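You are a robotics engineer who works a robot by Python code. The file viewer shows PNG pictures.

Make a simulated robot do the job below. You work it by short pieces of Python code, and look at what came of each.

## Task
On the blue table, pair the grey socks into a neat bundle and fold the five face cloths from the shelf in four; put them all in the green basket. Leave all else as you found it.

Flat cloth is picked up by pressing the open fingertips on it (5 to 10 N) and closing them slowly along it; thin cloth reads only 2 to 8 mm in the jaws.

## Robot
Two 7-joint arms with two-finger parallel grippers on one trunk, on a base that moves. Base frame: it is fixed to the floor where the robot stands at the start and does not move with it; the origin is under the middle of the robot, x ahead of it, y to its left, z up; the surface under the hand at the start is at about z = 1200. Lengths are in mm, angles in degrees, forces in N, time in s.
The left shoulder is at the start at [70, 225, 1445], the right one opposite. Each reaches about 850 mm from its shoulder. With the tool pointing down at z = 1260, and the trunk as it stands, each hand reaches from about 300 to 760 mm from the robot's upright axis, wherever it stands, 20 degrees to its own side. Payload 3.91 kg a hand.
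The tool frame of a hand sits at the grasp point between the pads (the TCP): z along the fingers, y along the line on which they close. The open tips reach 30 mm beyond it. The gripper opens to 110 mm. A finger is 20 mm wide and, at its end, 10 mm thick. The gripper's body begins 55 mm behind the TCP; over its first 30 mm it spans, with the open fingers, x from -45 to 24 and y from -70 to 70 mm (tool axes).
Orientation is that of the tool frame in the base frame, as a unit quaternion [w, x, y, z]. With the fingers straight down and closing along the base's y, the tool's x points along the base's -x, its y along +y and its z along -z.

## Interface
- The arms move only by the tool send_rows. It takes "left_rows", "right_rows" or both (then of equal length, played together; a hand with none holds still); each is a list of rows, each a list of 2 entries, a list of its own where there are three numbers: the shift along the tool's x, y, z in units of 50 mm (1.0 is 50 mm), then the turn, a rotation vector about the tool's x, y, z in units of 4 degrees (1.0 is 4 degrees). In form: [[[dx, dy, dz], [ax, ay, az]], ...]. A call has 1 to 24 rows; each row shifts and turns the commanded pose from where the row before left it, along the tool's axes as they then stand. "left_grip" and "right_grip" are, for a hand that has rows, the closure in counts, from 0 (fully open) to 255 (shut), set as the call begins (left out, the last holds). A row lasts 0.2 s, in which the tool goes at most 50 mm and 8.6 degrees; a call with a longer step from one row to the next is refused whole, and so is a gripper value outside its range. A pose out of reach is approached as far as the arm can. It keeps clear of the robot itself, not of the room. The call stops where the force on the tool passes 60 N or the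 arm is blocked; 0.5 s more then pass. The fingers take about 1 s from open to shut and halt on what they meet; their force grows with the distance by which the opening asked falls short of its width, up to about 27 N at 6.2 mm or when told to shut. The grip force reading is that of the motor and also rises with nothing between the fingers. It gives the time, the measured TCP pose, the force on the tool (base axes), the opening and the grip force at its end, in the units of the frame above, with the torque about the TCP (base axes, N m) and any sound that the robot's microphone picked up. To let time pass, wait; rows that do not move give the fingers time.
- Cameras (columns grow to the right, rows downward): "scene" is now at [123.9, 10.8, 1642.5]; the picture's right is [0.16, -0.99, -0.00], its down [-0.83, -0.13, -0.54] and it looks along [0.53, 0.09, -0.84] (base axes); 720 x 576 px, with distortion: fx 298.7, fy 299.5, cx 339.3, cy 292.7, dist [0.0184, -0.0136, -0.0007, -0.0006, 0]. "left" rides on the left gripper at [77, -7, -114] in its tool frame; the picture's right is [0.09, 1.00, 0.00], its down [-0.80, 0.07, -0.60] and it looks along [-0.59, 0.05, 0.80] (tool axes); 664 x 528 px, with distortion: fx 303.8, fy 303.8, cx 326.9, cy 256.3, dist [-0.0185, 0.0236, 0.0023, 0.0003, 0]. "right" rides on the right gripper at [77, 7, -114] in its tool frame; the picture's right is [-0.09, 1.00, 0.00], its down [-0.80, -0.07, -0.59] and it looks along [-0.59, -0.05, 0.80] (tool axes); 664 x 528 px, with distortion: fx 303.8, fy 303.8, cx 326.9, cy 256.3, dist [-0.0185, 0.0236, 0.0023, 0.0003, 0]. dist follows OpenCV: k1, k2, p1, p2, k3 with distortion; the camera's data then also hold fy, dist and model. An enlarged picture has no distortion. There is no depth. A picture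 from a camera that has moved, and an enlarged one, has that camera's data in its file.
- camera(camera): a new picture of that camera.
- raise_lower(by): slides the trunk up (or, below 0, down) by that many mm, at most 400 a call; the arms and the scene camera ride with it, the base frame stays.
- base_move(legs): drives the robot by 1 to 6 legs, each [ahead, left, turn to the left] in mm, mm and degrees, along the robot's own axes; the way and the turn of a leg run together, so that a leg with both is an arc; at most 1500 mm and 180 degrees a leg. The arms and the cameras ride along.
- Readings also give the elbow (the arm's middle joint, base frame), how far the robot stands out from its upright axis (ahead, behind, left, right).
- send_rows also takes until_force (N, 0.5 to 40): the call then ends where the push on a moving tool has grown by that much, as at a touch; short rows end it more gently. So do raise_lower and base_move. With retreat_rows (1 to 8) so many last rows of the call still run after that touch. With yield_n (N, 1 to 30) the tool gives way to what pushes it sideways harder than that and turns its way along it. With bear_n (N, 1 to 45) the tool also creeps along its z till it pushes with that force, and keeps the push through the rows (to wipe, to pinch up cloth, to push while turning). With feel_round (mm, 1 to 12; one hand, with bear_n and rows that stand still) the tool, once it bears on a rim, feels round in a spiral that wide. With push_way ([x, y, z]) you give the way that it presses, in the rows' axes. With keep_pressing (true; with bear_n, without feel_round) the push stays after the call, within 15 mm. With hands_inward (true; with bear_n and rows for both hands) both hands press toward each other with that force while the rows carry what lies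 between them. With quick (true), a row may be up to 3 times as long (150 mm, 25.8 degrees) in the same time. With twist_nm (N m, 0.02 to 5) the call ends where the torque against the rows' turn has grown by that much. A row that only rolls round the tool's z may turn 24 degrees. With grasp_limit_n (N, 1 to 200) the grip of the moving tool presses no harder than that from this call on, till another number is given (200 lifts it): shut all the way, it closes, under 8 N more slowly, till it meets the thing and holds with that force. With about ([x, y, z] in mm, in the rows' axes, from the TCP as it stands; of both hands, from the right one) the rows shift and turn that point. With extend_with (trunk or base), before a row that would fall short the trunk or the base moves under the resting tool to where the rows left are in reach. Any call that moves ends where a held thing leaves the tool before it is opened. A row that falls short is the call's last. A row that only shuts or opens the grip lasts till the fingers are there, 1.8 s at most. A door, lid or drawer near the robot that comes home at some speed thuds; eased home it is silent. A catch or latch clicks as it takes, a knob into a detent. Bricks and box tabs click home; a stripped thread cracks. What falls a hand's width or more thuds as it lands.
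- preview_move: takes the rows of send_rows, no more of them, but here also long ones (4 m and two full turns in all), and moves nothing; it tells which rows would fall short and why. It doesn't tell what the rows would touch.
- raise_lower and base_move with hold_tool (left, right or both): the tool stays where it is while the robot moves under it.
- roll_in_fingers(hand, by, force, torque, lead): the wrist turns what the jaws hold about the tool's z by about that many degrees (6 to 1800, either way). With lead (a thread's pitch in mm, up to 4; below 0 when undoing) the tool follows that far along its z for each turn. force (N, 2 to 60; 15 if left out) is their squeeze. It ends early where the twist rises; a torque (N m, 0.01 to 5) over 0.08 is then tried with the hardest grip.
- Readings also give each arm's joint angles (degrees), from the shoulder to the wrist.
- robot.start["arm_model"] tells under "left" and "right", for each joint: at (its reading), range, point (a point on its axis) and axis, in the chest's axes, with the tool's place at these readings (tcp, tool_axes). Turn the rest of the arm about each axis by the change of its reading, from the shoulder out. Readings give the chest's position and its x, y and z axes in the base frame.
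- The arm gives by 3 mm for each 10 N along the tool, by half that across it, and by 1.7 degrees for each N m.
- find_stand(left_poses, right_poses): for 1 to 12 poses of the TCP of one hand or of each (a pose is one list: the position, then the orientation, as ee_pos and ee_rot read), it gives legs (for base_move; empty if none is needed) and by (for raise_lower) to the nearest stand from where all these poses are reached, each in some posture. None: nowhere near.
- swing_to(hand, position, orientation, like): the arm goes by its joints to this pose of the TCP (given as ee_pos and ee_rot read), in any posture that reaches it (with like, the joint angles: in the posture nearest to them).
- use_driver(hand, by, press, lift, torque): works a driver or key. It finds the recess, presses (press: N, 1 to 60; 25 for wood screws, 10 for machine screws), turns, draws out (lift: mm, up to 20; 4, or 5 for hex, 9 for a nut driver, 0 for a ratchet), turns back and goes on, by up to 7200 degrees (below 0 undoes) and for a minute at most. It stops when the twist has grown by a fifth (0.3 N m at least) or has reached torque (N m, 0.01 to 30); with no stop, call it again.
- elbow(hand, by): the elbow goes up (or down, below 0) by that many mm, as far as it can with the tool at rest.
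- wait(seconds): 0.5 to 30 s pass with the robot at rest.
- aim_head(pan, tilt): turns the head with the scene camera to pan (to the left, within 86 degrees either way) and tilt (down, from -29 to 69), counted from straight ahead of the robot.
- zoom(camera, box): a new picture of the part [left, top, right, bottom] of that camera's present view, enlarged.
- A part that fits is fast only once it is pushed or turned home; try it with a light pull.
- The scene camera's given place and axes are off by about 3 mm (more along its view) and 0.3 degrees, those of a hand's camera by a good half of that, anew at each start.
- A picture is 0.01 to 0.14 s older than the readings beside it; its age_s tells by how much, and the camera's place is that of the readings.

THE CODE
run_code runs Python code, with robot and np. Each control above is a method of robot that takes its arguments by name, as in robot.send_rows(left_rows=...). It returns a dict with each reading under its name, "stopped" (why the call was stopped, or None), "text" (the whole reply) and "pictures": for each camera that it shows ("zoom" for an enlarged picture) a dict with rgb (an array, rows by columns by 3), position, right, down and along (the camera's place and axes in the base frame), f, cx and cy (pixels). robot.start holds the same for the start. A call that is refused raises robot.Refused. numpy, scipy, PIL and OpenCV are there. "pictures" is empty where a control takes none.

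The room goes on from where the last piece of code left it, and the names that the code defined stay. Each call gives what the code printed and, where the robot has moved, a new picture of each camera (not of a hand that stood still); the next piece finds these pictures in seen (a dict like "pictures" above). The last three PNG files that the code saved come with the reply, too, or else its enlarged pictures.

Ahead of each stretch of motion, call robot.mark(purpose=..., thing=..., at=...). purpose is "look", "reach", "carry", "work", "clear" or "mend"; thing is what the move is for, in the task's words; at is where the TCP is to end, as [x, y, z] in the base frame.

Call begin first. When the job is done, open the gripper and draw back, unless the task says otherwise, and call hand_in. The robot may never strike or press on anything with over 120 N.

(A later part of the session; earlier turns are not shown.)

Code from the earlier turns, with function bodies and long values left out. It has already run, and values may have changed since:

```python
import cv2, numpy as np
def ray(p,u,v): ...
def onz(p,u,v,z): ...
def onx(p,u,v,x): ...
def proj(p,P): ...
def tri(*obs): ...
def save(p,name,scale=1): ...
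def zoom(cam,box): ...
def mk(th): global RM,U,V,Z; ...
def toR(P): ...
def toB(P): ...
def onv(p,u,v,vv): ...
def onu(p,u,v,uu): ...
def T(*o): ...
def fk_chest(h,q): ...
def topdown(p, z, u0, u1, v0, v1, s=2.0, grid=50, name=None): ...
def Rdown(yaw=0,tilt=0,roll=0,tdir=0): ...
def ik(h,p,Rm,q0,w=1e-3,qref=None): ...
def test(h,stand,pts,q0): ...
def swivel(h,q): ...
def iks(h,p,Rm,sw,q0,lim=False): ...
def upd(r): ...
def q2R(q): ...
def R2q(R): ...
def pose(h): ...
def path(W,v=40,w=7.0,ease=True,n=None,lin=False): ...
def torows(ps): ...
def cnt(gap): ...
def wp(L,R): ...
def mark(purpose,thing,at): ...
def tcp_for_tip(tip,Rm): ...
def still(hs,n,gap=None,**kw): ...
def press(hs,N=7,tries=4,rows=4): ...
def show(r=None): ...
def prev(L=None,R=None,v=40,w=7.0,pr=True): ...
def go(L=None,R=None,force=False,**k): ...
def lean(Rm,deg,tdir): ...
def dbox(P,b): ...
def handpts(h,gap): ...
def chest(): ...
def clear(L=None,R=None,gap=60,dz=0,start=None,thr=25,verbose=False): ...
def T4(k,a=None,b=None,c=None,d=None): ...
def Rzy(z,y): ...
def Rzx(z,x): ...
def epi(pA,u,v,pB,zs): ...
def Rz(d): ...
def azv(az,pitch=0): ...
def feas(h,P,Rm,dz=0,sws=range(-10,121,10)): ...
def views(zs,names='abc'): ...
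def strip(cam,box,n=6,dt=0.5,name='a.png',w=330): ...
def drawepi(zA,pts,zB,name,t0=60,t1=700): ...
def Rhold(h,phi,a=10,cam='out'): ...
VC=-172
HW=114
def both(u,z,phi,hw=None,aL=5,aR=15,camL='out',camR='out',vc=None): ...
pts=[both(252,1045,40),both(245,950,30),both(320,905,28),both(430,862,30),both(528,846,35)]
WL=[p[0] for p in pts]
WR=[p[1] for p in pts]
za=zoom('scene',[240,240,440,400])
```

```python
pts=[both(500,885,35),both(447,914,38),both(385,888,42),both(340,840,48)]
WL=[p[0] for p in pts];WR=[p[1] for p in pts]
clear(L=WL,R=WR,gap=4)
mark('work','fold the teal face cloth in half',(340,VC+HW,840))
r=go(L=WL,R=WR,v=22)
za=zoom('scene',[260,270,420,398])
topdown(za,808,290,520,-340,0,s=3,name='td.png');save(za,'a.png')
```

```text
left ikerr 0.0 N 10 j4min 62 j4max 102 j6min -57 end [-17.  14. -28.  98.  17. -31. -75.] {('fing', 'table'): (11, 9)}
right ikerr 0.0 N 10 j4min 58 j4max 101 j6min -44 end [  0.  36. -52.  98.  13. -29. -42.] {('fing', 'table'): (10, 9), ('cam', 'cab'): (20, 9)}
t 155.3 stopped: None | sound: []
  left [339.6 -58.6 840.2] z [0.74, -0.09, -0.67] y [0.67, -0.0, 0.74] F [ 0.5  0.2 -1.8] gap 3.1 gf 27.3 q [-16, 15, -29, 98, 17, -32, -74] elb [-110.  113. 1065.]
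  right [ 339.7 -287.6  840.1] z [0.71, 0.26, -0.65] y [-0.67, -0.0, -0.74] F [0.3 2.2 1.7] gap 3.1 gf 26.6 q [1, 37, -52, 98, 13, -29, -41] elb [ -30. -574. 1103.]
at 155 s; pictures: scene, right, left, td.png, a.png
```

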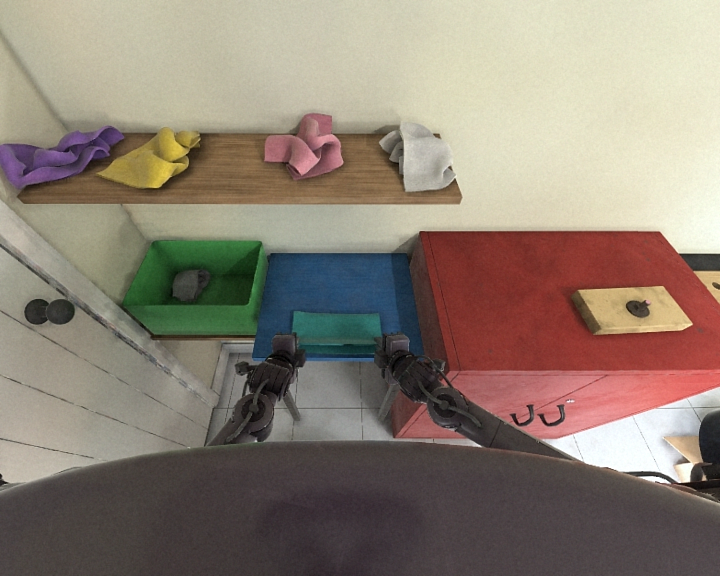

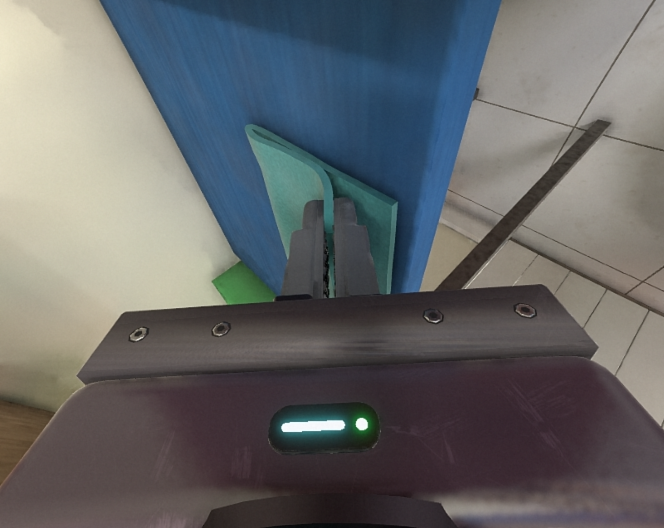

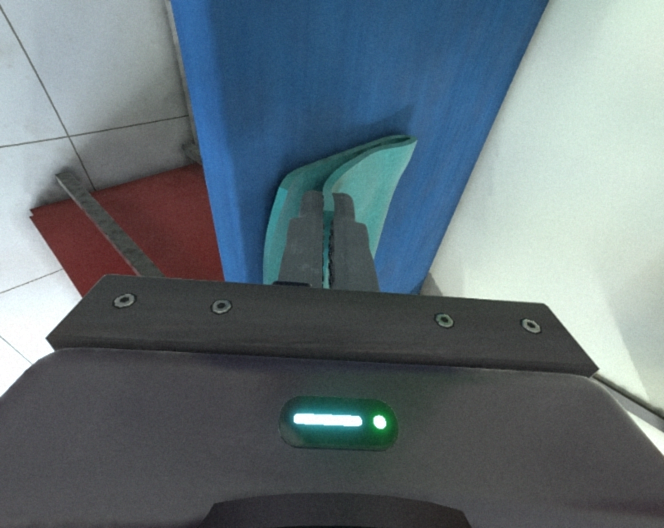

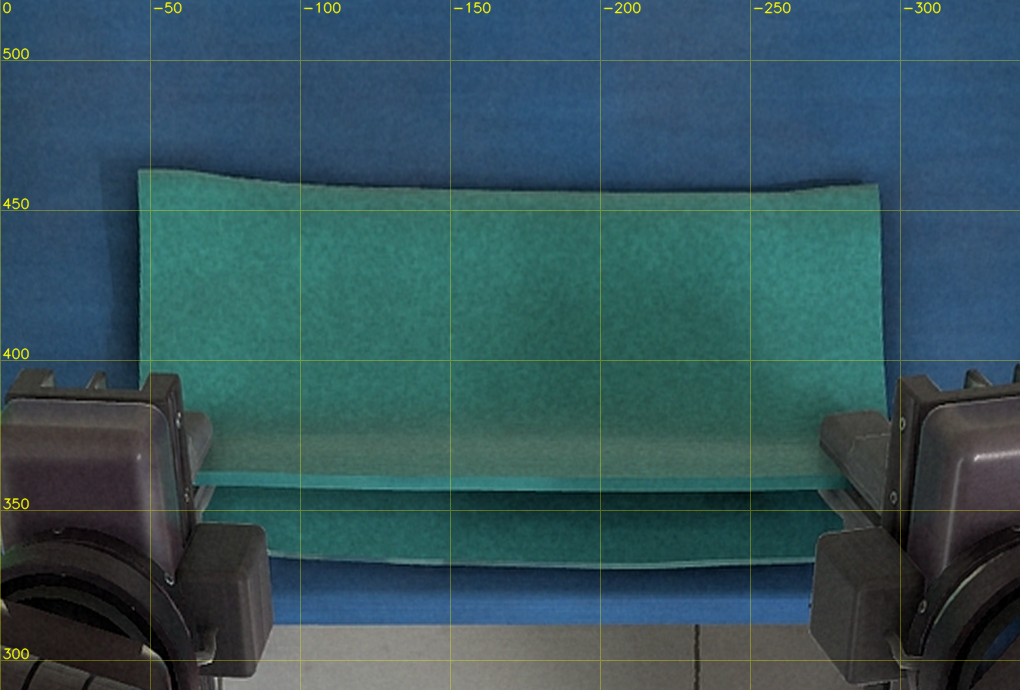

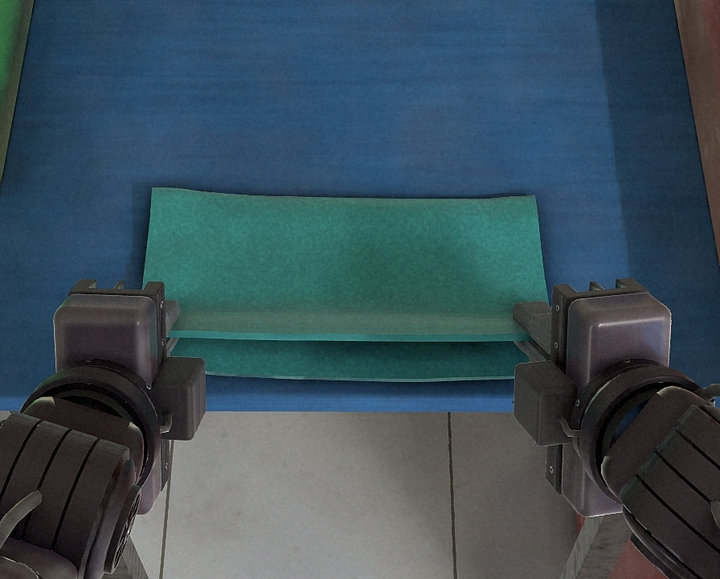

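```python
mark('clear','teal face cloth',(280,0,900))
pts=[both(338,838,48,hw=116)]
r=go(L=[pts[0][0]],R=[pts[0][1]],gl=22,gr=22,n=3,ease=False,quiet=True)
a=both(305,858,48,hw=130); 
WL=[a[0],((300,20,930),Rdown(-50,42))]
WR=[a[1],((315,-325,925),Rdown(55,32))]
clear(L=WL,R=WR,gap=22)
r=go(L=WL,R=WR,v=25)
za=zoom('scene',[260,270,420,398])
topdown(za,808,290,520,-340,0,s=3,name='td.png');save(za,'a.png')
```

```text
left ikerr 0.0 N 9 j4min 98 j4max 122 j6min -49 end [-31.   4.  -8. 122.  10. -49. -52.] {('fing', 'table'): (3, 0)}
right ikerr 0.0 N 9 j4min 97 j4max 117 j6min -68 end [-10.  28. -32. 117.   7. -68. -20.] {('fing', 'table'): (3, 0), ('cam', 'cab'): (18, 0)}
t 158.6 stopped: None | sound: []
  left [299.4  20.1 928.8] z [0.67, 0.0, -0.74] y [0.57, 0.64, 0.52] F [-0.1  0.7 -1.5] gap 21.8 gf 0.0 q [-31, 9, -10, 123, 11, -49, -47] elb [-182.   88. 1087.]
  right [ 314.5 -324.5  922.9] z [0.53, -0.0, -0.85] y [-0.7, 0.57, -0.44] F [-2.2  0.2 -1.2] gap 21.8 gf 0.0 q [-9, 31, -33, 118, 6, -68, -17] elb [ -70. -549. 1088.]
at 159 s; pictures: scene, right, left, td.png, a.png
```

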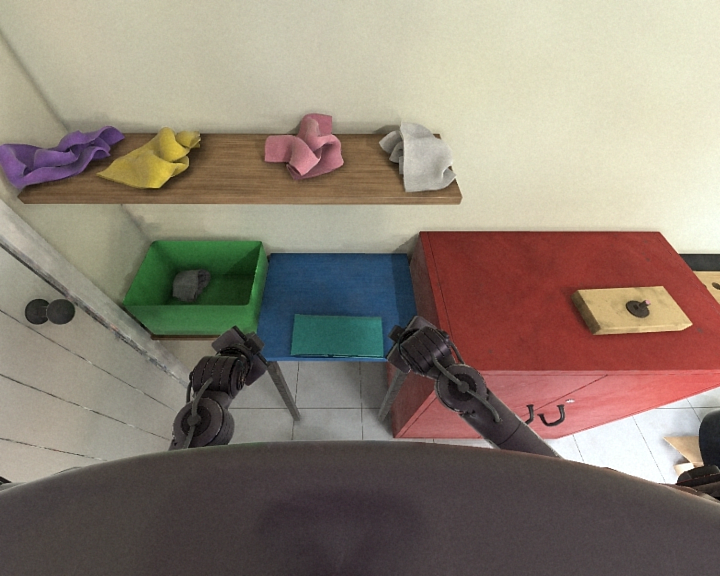

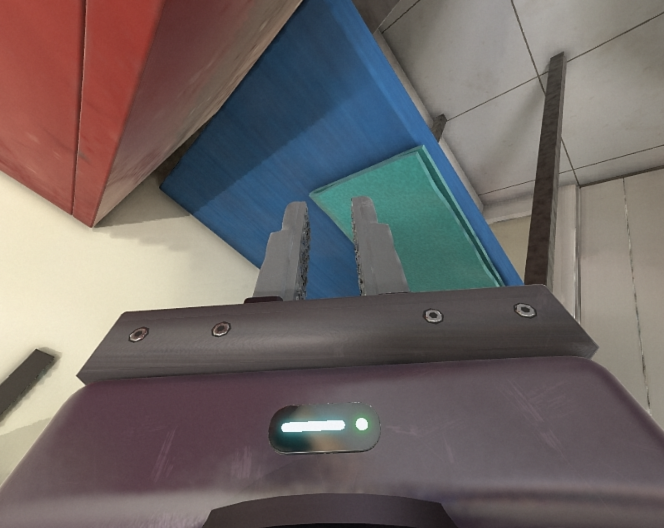

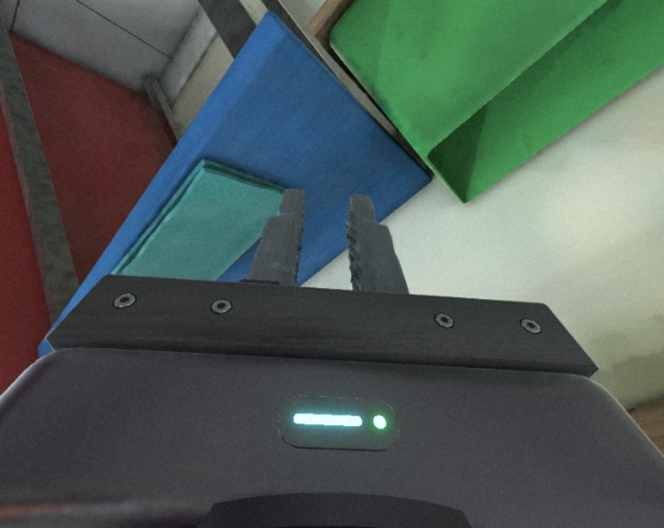

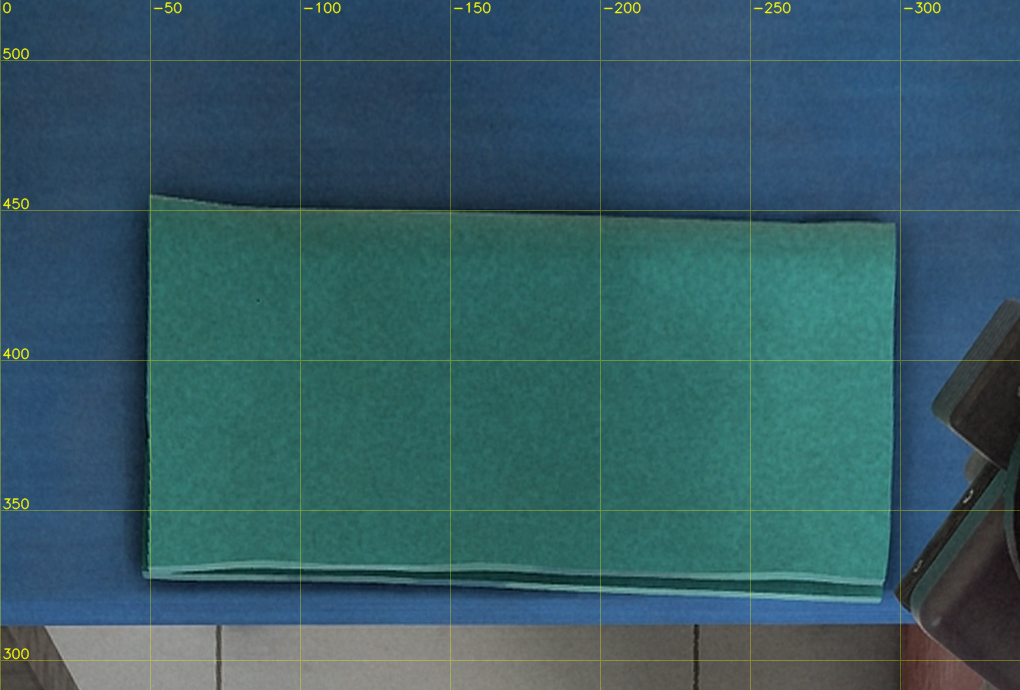

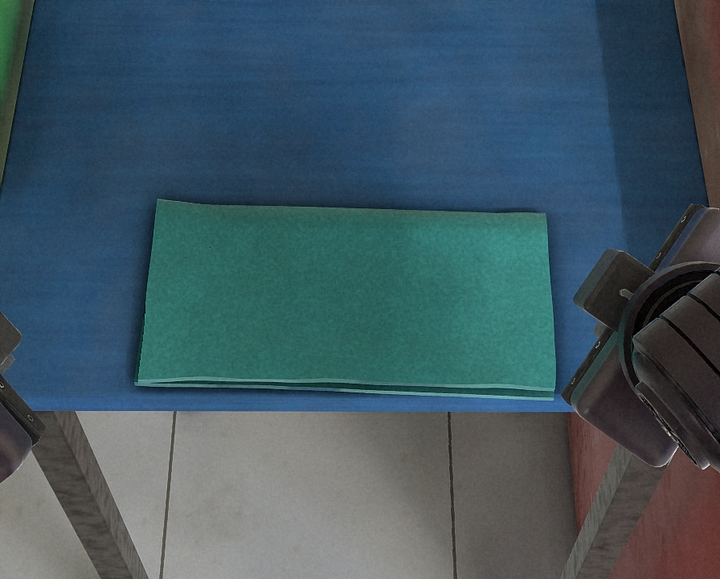

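```python
RR=lean(Rdown(-1.5,6),5,90)
pR=tcp_for_tip((384,-282,811),RR)
mark('reach','teal face cloth, short edge',pR)
WR=[(pR+[-12,-12,45],lean(Rdown(12,12),5,90)),(pR,RR)]
clear(R=WR,gap=38)
r=go(R=WR,gr=38,v=25,quiet=True)
r=press(['right'],8); show(r)
zr=zoom('right',[200,80,460,290])
```

```text
right ikerr 0.0 N 11 j4min 80 j4max 117 j6min -84 end [  7.  -7. -11.  80.  10. -82.   4.] {('fing', 'table'): (7, 10)}
t 163.8 stopped: None | sound: []
  left [299.3  20.5 928.8] z [0.67, 0.0, -0.74] y [0.57, 0.64, 0.52] F [-0.   1.  -1.3] gap 21.8 gf 0.1 q [-31, 9, -10, 123, 11, -49, -47] elb [-183.   89. 1087.]
  right [ 382.4 -283.7  833.9] z [0.11, 0.09, -0.99] y [0.03, 0.99, 0.1] F [-1.6 -3.1  6. ] gap 37.7 gf 0.0 q [6, -8, -11, 80, 13, -80, 1] elb [   8. -362. 1058.]
at 164 s; pictures: scene, right, 255_zoom.png
```

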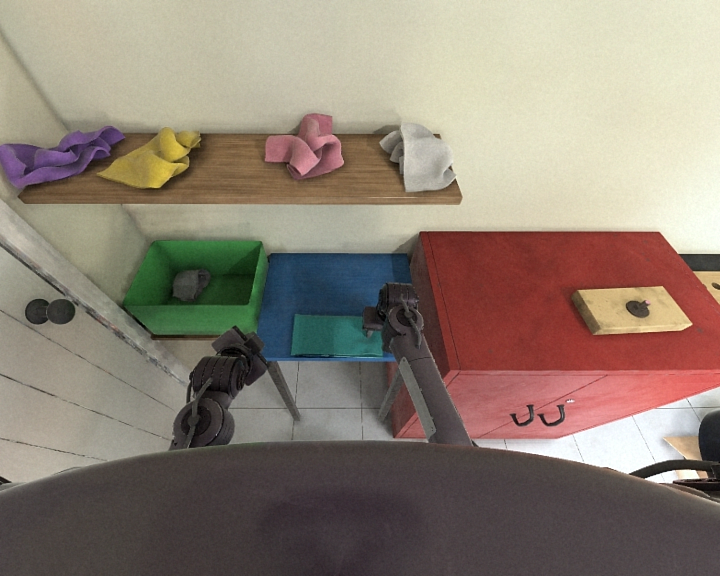

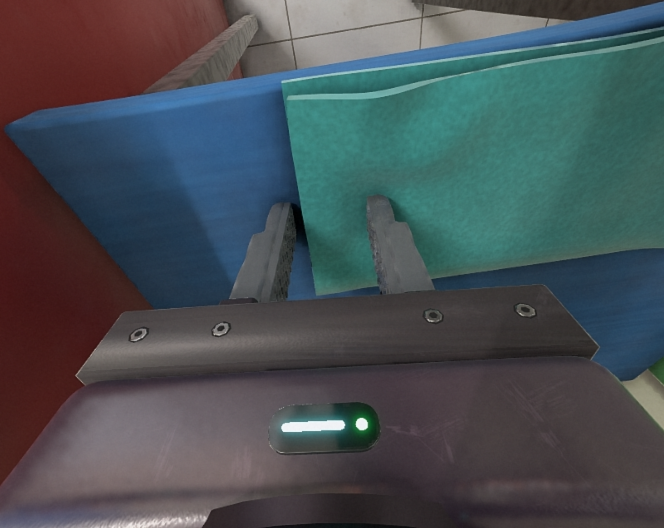

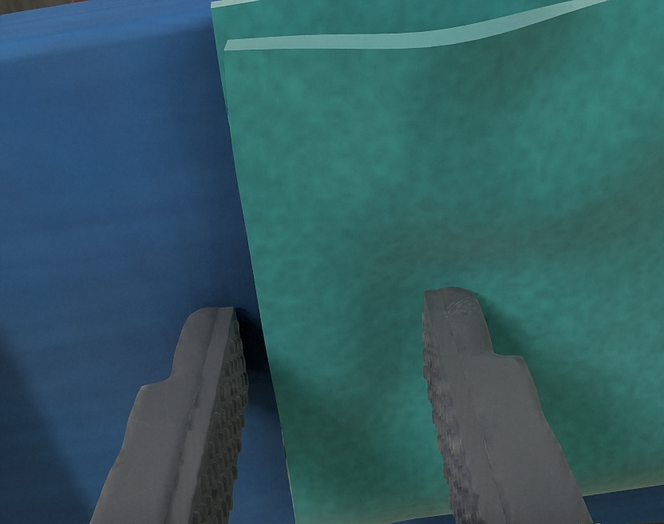

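```python
r=still(['right'],6,gap=0,bear_n=8); show(r)
zr=zoom('right',[200,60,460,270]); za=zoom('scene',[260,270,420,398])
```

```text
t 165.6 stopped: None | sound: []
  left [299.2  20.9 928.6] z [0.67, 0.0, -0.74] y [0.57, 0.64, 0.52] F [-0.   1.  -1.1] gap 21.8 gf 0.1 q [-31, 9, -10, 123, 11, -49, -47] elb [-181.   88. 1086.]
  right [ 383.2 -282.1  834.9] z [0.11, 0.1, -0.99] y [0.03, 0.99, 0.1] F [-1.8  1.9  8.3] gap 9.5 gf 26.9 q [7, -8, -10, 80, 12, -80, 0] elb [   8. -361. 1059.]
at 166 s; pictures: scene, right, 258_zoom.png, 259_zoom.png
```

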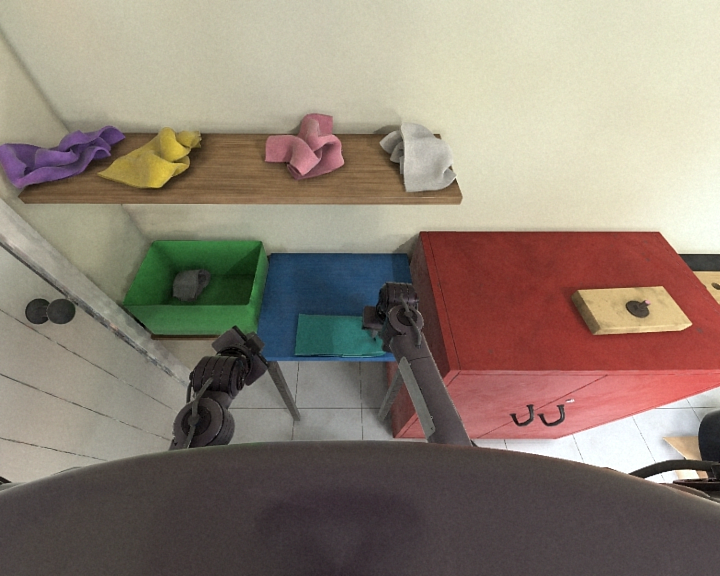

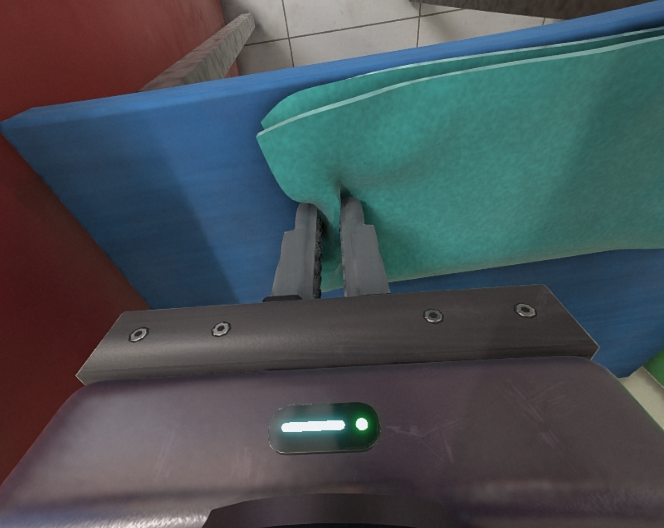

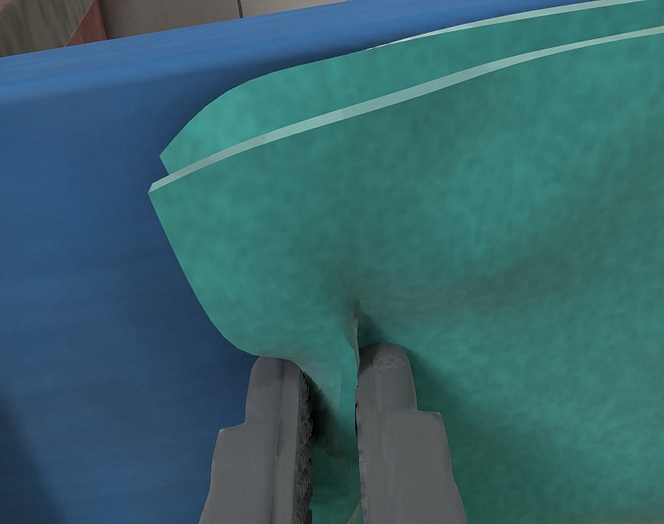

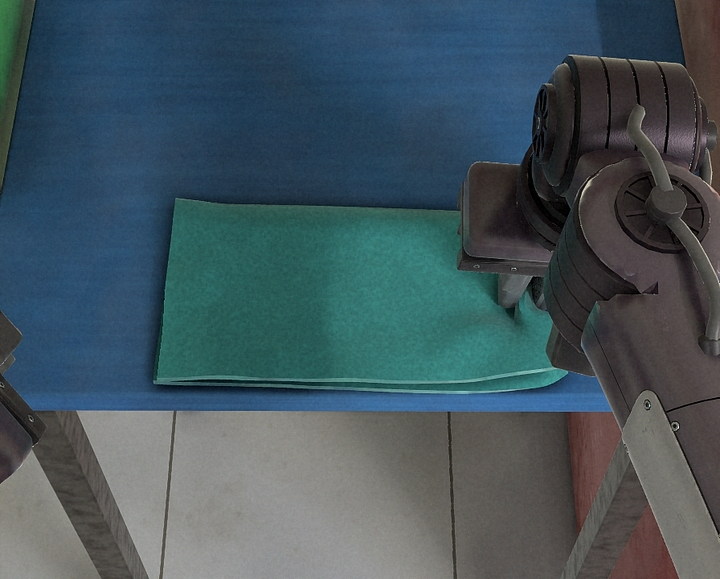

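```python
def tipw(tip,Rm): return (tcp_for_tip(tip,Rm),Rm)
WR=[tipw((385,-264,848),lean(Rdown(-1.5,8),3,90)),tipw((387,-200,892),Rdown(-1.5,14)),tipw((388,-135,868),lean(Rdown(-1.5,12),-8,90))]
WL=[((298,35,932),None),((292,65,940),Rdown(-30,42)),((290,80,945),Rdown(-20,42))]
clear(L=WL,R=WR,gap=10)
mark('work','fold the teal face cloth in four',(389,-95,858))
r=go(L=WL,R=WR,v=20)
za=zoom('scene',[260,270,420,398])
```

```text
left ikerr 0.0 N 8 j4min 122 j4max 126 j6min -51 end [-32.  -6.  12. 126. -15. -51. -17.] {}
right ikerr 0.0 N 8 j4min 71 j4max 90 j6min -90 end [ 24.  -6. -49.  71.  14. -89.  35.] {('fing', 'table'): (3, 0)}
t 169.1 stopped: None | sound: []
  left [290.7  78.8 945.1] z [0.66, -0.01, -0.75] y [0.26, 0.94, 0.22] F [-0.2  1.9 -1.3] gap 21.8 gf 0.0 q [-33, -6, 12, 126, -16, -51, -17] elb [-190.   15. 1089.]
  right [ 381.4 -131.8  891.2] z [0.21, -0.14, -0.97] y [0.03, 0.99, -0.14] F [ 1.  -0.9  0.1] gap 9.5 gf 26.6 q [24, -7, -51, 70, 26, -89, 25] elb [  86. -353. 1085.]
  !! right off by 5.9
at 169 s; pictures: scene, right, left, 263_zoom.png
```

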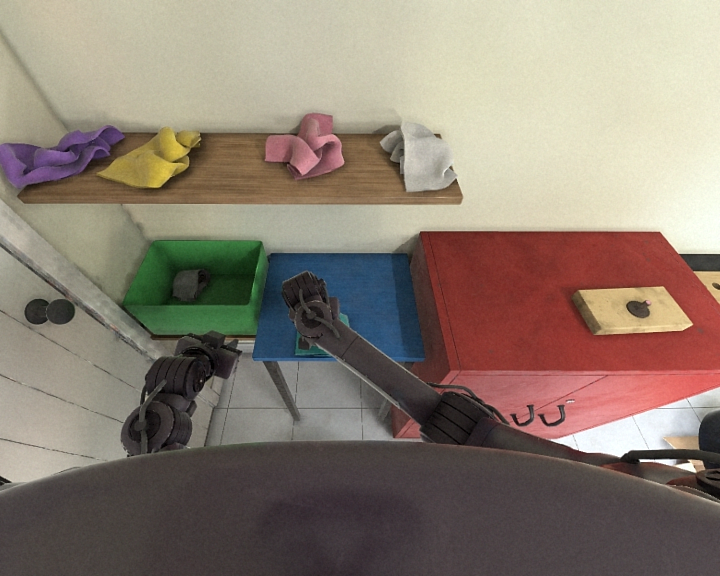

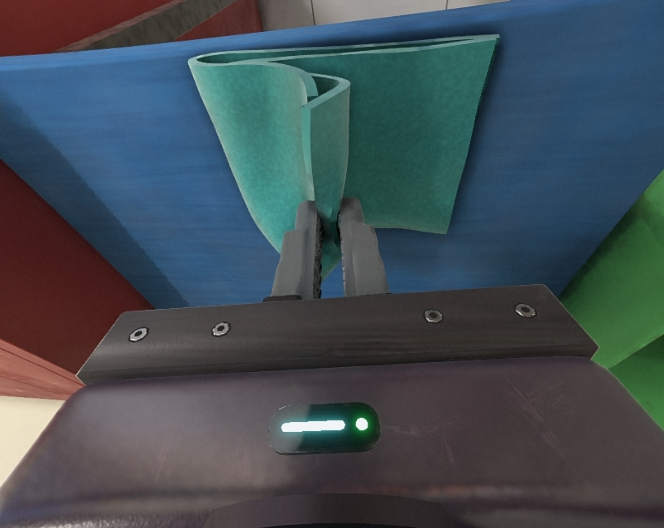

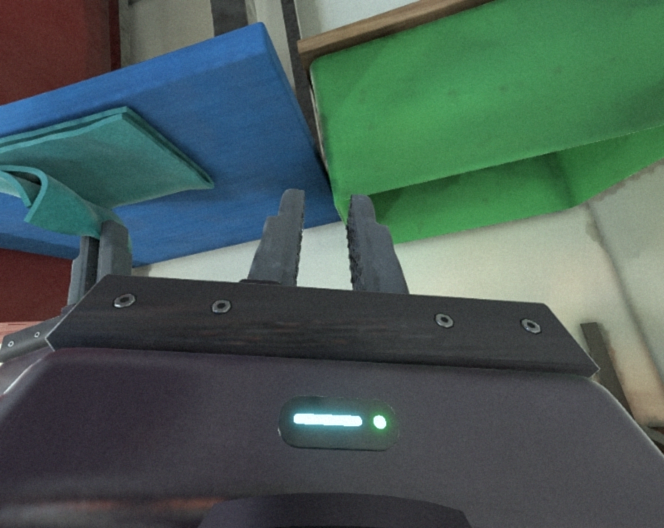

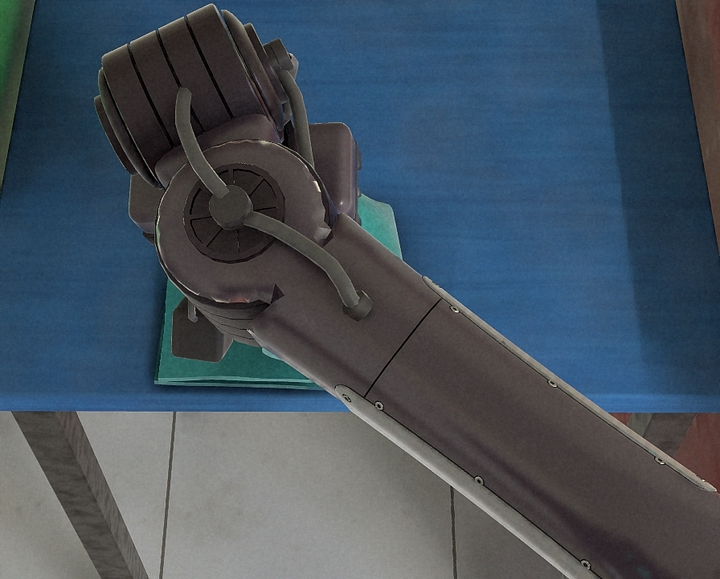

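```python
print('spine',toR(onz(seen['right'],189,60,812)),'left corners',toR(onz(seen['right'],498,36,806)),toR(onz(seen['right'],447,233,808)))
WR=[tipw((389,-108,845),lean(Rdown(-1.5,10),-15,90)),tipw((390,-97,824),lean(Rdown(-1.5,10),-20,90))]
clear(R=WR,gap=10)
r=go(R=WR,v=15)
print('spine',)
zr=zoom('right',[130,20,520,330])
```

```text
spine [ 324.8 -209.5  812. ] left corners [329.  -56.2 806. ] [455.3 -57.1 808. ]
right ikerr 0.0 N 4 j4min 35 j4max 69 j6min -89 end [ 36. -22. -56.  35.  14. -84.  41.] {('fing', 'table'): (17, 3)}
PREVIEW: right hand would fall short: row 1, 2 (row 1: the arm would meet the robot's body; short by 11.0 mm and 2.0 degrees; no clear posture reaches the last pose from here; it does with the base 71.0 mm ahead and 71.0 to the left; it does with the tool turned by [15.0, -1.0, 3.0] degrees about the base axes; with extend_with the robot looks for a place from which the rows are in reach)
Traceback (most recent call last):
  File "code76", line 5, in <module>
    r=go(R=WR,v=15)
  File "code34", line 18, in go
    if not force and not prev(L,R): raise Exception('not in reach')
                                    ^^^^^^^^^^^^^^^^^^^^^^^^^^^^^^^
Exception: not in reach
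at 169 s; pictures: scene
```

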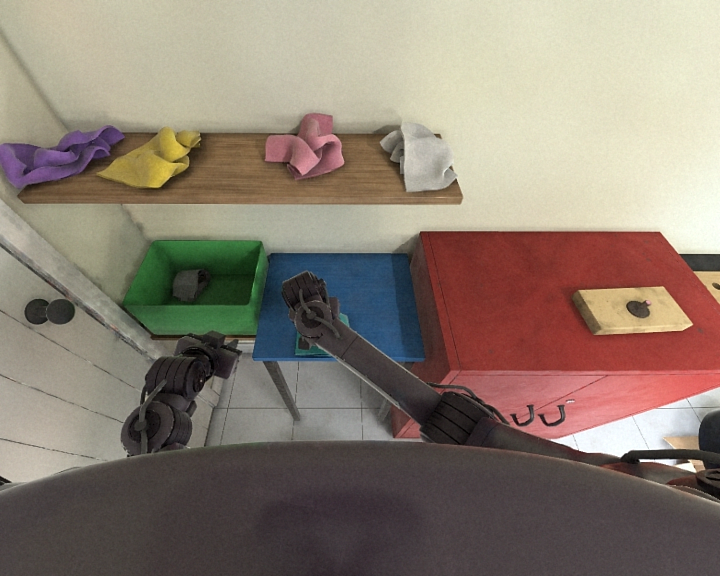

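```python
zr=zoom('right',[160,20,520,300]); zl=zoom('left',[0,90,230,272]); 
save(zr,'a.png');save(zl,'b.png')
for px in [(189,60),(240,62),(300,70),(349,82),(305,105)]:
    print(px,[toR(onu(seen['right'] if 'right' in seen else robot.camera(camera='right')['pictures']['right'],*px,uu)) for uu in (324,330)])
```

```text
(189, 60) [array([ 324. , -207.6,  815.3]), array([ 330. , -221.9,  790.6])]
(240, 62) [array([ 324. , -175.8,  826.7]), array([ 330. , -185.4,  803.6])]
(300, 70) [array([ 324. , -142.8,  845.5]), array([ 330. , -147.7,  825.2])]
(349, 82) [array([ 324. , -121. ,  863.4]), array([ 330. , -122.7,  845.7])]
(305, 105) [array([ 324. , -134.5,  881.3]), array([ 330. , -138.1,  866.2])]
at 169 s; pictures: a.png, b.png
```

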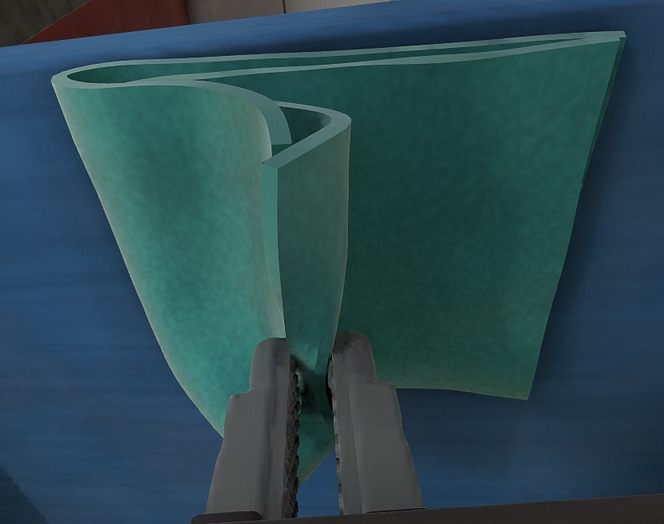

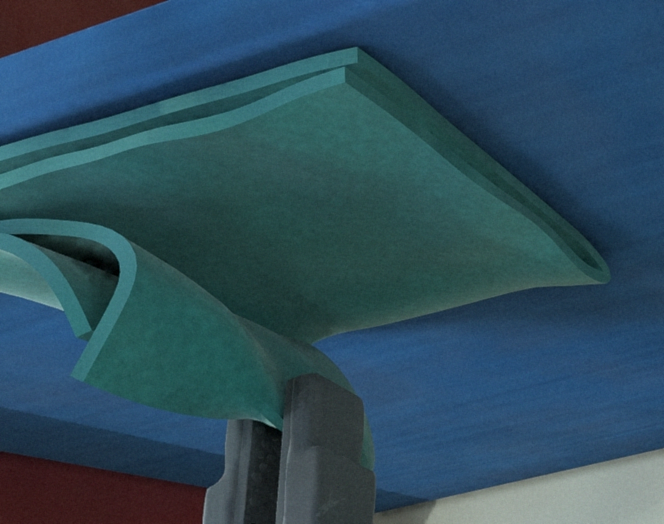

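```python
print('inner end',T((zr,269,165),(zl,78,378)))
print('outer end',T((zr,282,142),(zl,86,334)))
print('left near bottom',T((zr,624,33),(zl,357,50)))
print('left far',T((zr,528,398),(zl,608,278)))
za=zoom('scene',[280,295,380,375]); save(za,'a.png')
print(toR(onz(za,500,140,812)))
```

```text
inner end (array([ 325.7, -136.8,  874.6]), [2.0, 2.0])
outer end (array([ 326.3, -136.1,  862.5]), [1.8, 1.8])
left near bottom (array([327.8, -56.2, 803.3]), [2.0, 2.0])
left far (array([448. , -60. , 813.3]), [2.0, 2.0])
[ 451.9 -206.5  812. ]
at 169 s; pictures: a.png
```

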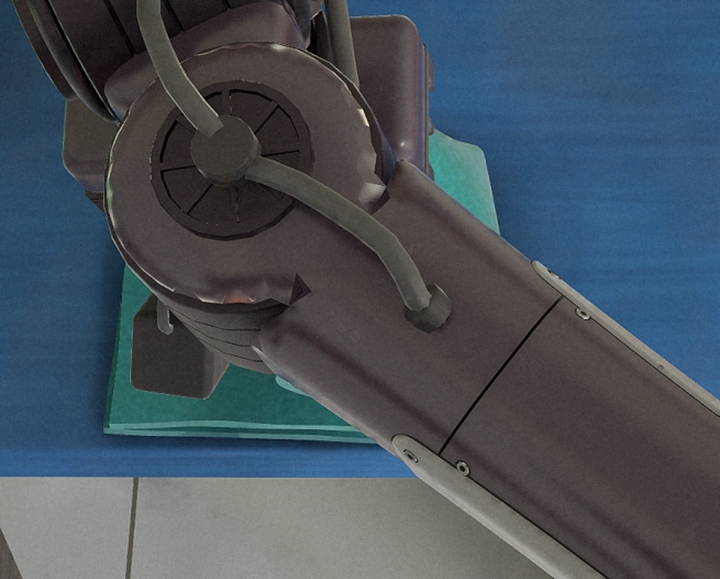

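```python
WR=[tipw((388,-108,848),lean(Rdown(-1.5,10),-4,90)),tipw((389,-92,825),lean(Rdown(-1.5,10),-2,90))]
clear(R=WR,gap=10)
r=go(R=WR,v=15)
zr=zoom('right',[130,20,520,330])
```

```text
right ikerr 0.0 N 3 j4min 58 j4max 69 j6min -89 end [ 23. -15. -43.  58.  15. -78.  31.] {('fing', 'table'): (23, 2)}
t 171.9 stopped: None | sound: []
  left [290.6  79.  945.2] z [0.66, -0.0, -0.75] y [0.26, 0.94, 0.22] F [-0.3  2.  -0.8] gap 21.8 gf 0.1 q [-33, -6, 12, 126, -16, -51, -17] elb [-191.   15. 1089.]
  right [383.6 -90.6 854.5] z [0.17, -0.04, -0.98] y [0.02, 1.0, -0.03] F [-0.4 -1.4  1.9] gap 9.5 gf 26.5 q [29, -10, -44, 57, -24, -78, 70] elb [ 108. -340. 1101.]
at 172 s; pictures: scene, right, 272_zoom.png
```

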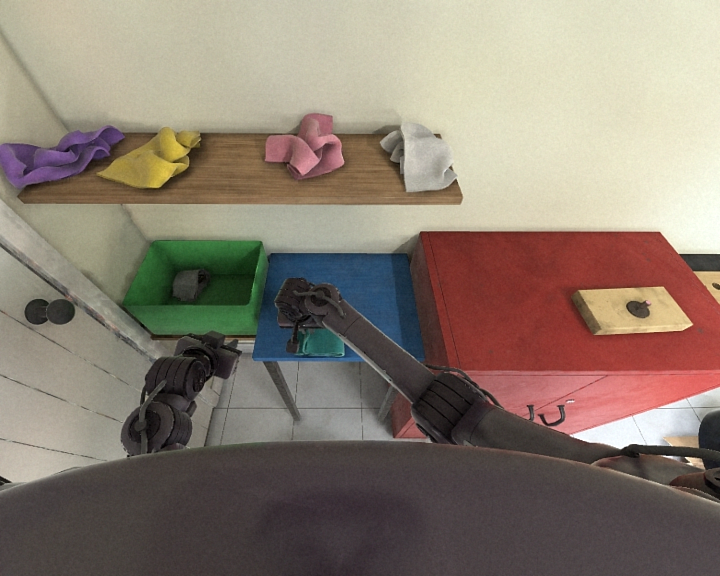

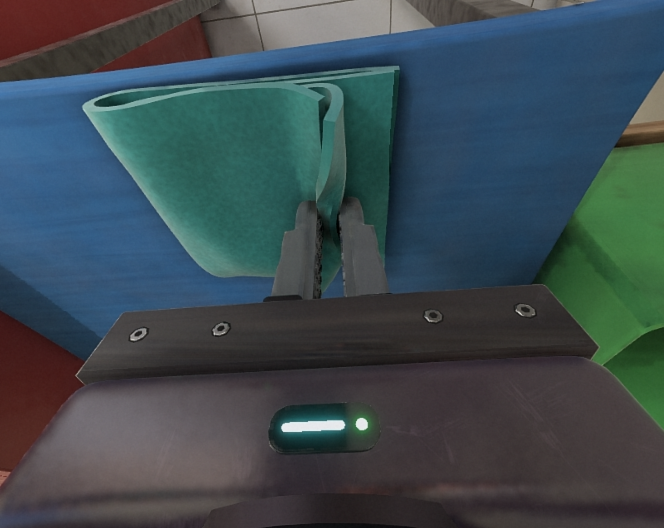

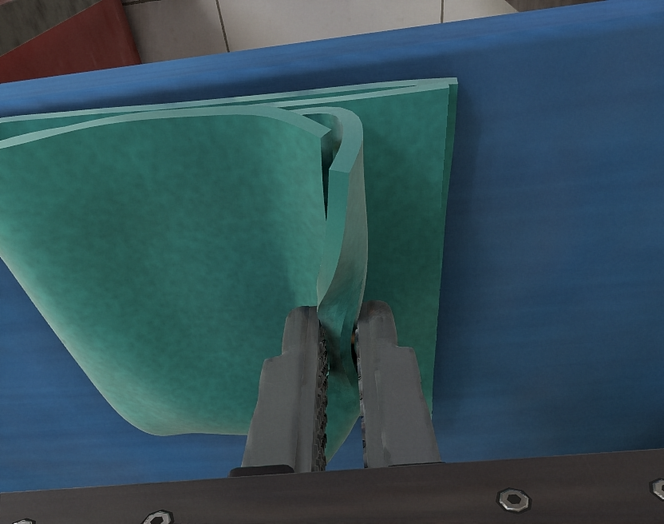

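```python
mark('clear','teal face cloth',(380,-90,900))
p0,R0=pose('right')
r=go(R=[(p0+[0,10,2],None)],gr=44,n=4,ease=False)
zr=zoom('right',[60,20,480,330])
```

```text
t 173.5 stopped: None | sound: []
  left [290.8  79.1 945.1] z [0.66, -0.0, -0.75] y [0.26, 0.94, 0.22] F [-0.3  2.  -0.8] gap 21.8 gf 0.0 q [-33, -6, 12, 126, -16, -51, -17] elb [-191.   15. 1088.]
  right [383.7 -80.7 856.8] z [0.17, -0.04, -0.98] y [0.02, 1.0, -0.04] F [-0.5 -0.1 -0.1] gap 44.5 gf 0.1 q [33, -11, -47, 53, -35, -76, 82] elb [ 125. -335. 1113.]
at 174 s; pictures: scene, right, 276_zoom.png
```

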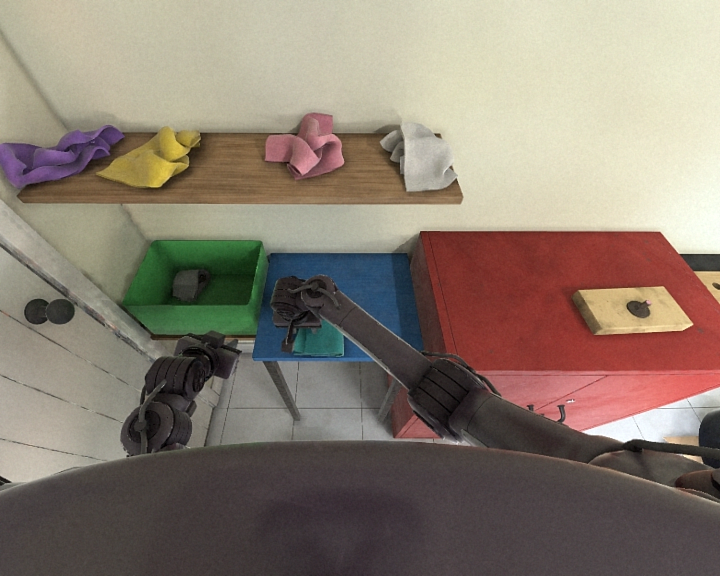

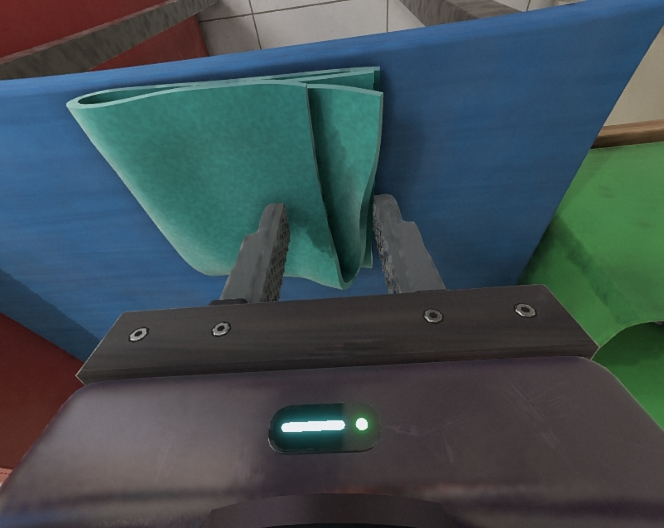

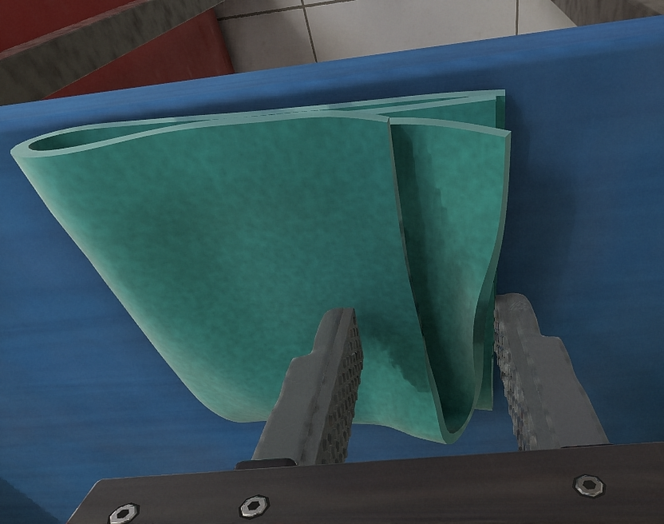

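```python
WR=[((378,-84,895),Rdown(0,14)),((350,-200,960),Rdown(0,30)),((350,-310,1040),Rdown(0,48))]
r=go(R=WR,v=40)
za=zoom('scene',[270,285,380,373])
topdown(za,815,290,490,-240,0,s=3.5,name='td.png');save(za,'a.png')
zl=zoom('left',[0,80,260,290]);save(zl,'b.png')
```

```text
t 176.6 stopped: None | sound: []
  left [290.3  77.8 945.3] z [0.66, -0.0, -0.75] y [0.26, 0.94, 0.22] F [-0.1  1.7 -0.7] gap 21.8 gf 0.0 q [-33, -6, 12, 126, -16, -51, -17] elb [-190.   15. 1089.]
  right [ 349.4 -311.1 1038. ] z [0.74, 0.0, -0.67] y [0.0, 1.0, 0.01] F [ 0.4 -0.3  2.3] gap 44.5 gf 0.0 q [35, 54, -66, 128, -23, -72, 98] elb [  71. -638. 1201.]
at 177 s; pictures: scene, right, td.png, a.png, b.png
```

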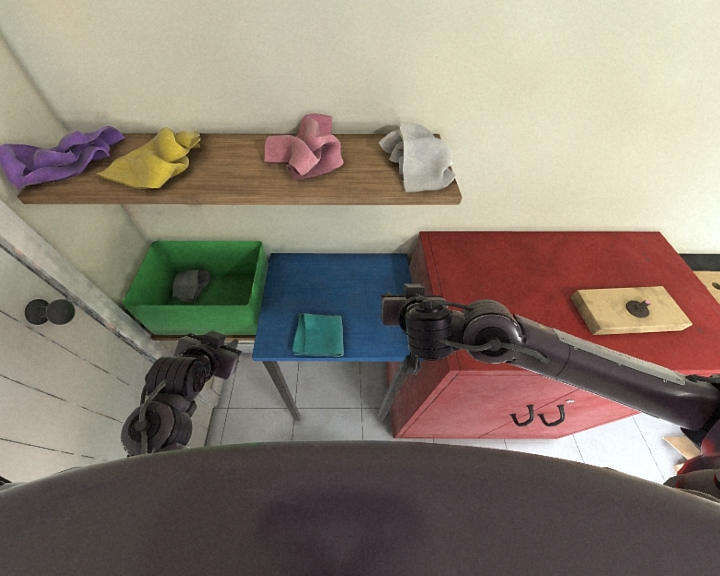

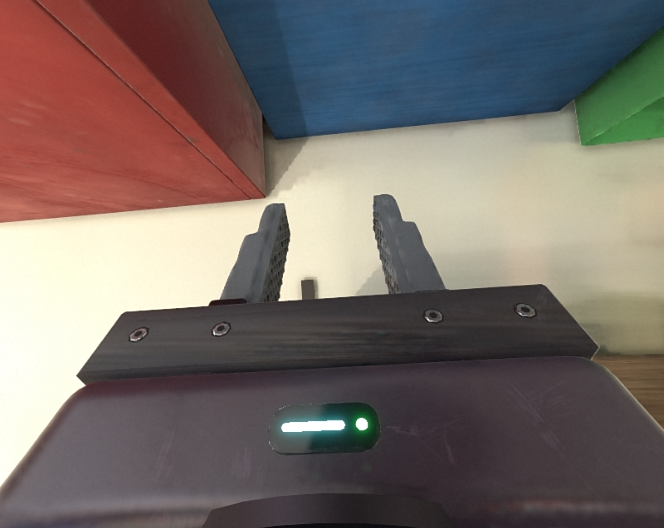

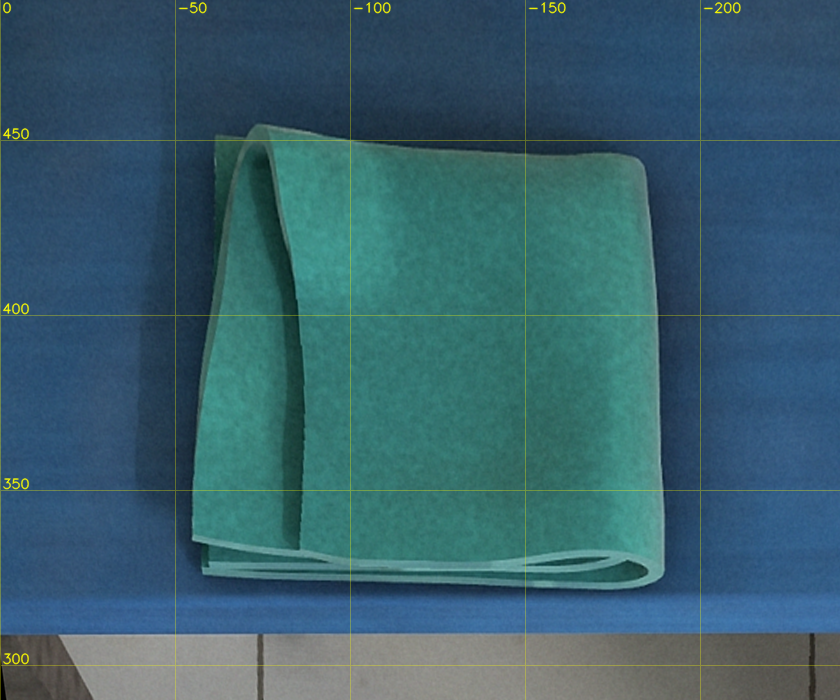

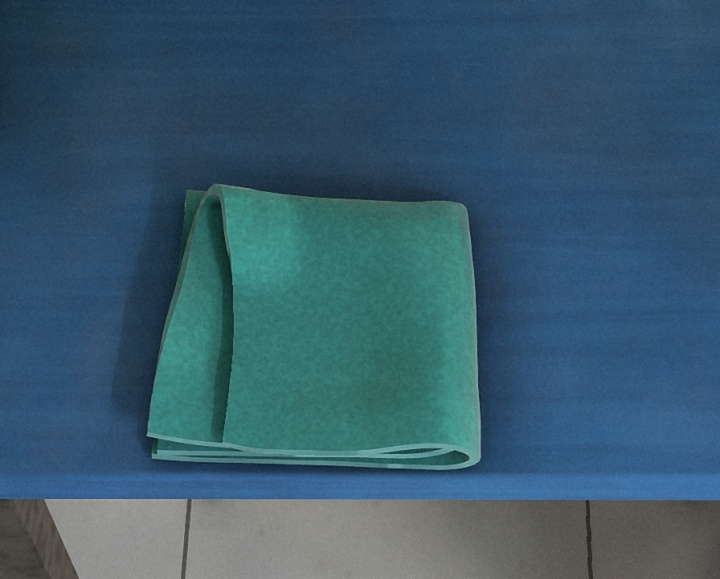

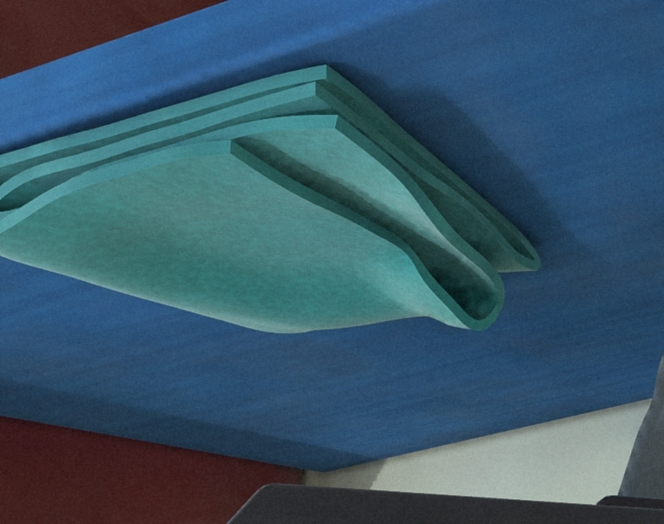

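```python
RC=Rhold('left',80,0)
RP=Rdown(0,14)
WL=[((262,10,890),Rdown(-55,60)),((248,-95,825),Rhold('left',76,0)),((284,-122,813),RC)]
WR=[((400,-220,960),Rdown(0,30)),tipw((468,-128,850),RP),tipw((466,-122,806),RP)]
clear(L=WL,R=WR,gap=56)
mark('reach','folded teal face cloth',(284,-122,813))
r=go(L=WL,R=WR,gl=50,gr=64,v=35)
```

```text
left ikerr 0.0 N 14 j4min 74 j4max 126 j6min -51 end [-26. -11. -17.  74.  16.  31. -97.] {('fing', 'table'): (11, 13)}
right ikerr 0.0 N 14 j4min 39 j4max 128 j6min -79 end [ 37. -13. -39.  39. -11. -64.  51.] {('fing', 'table'): (4, 13)}
t 180.6 stopped: None | sound: []
  left [ 286.3 -120.9  813.2] z [0.99, 0.0, -0.17] y [0.17, 0.0, 0.99] F [ 0.1  2.5 -2.3] gap 50.0 gf 0.0 q [-24, -7, -25, 73, 26, 30, -90] elb [-148.    0. 1071.]
  right [ 459.8 -122.4  836. ] z [0.25, -0.0, -0.97] y [0.0, 1.0, 0.0] F [0.4 0.3 0.1] gap 63.2 gf 0.1 q [43, -9, -50, 38, -32, -59, 77] elb [ 164. -342. 1144.]
at 181 s; pictures: scene, right, left
```

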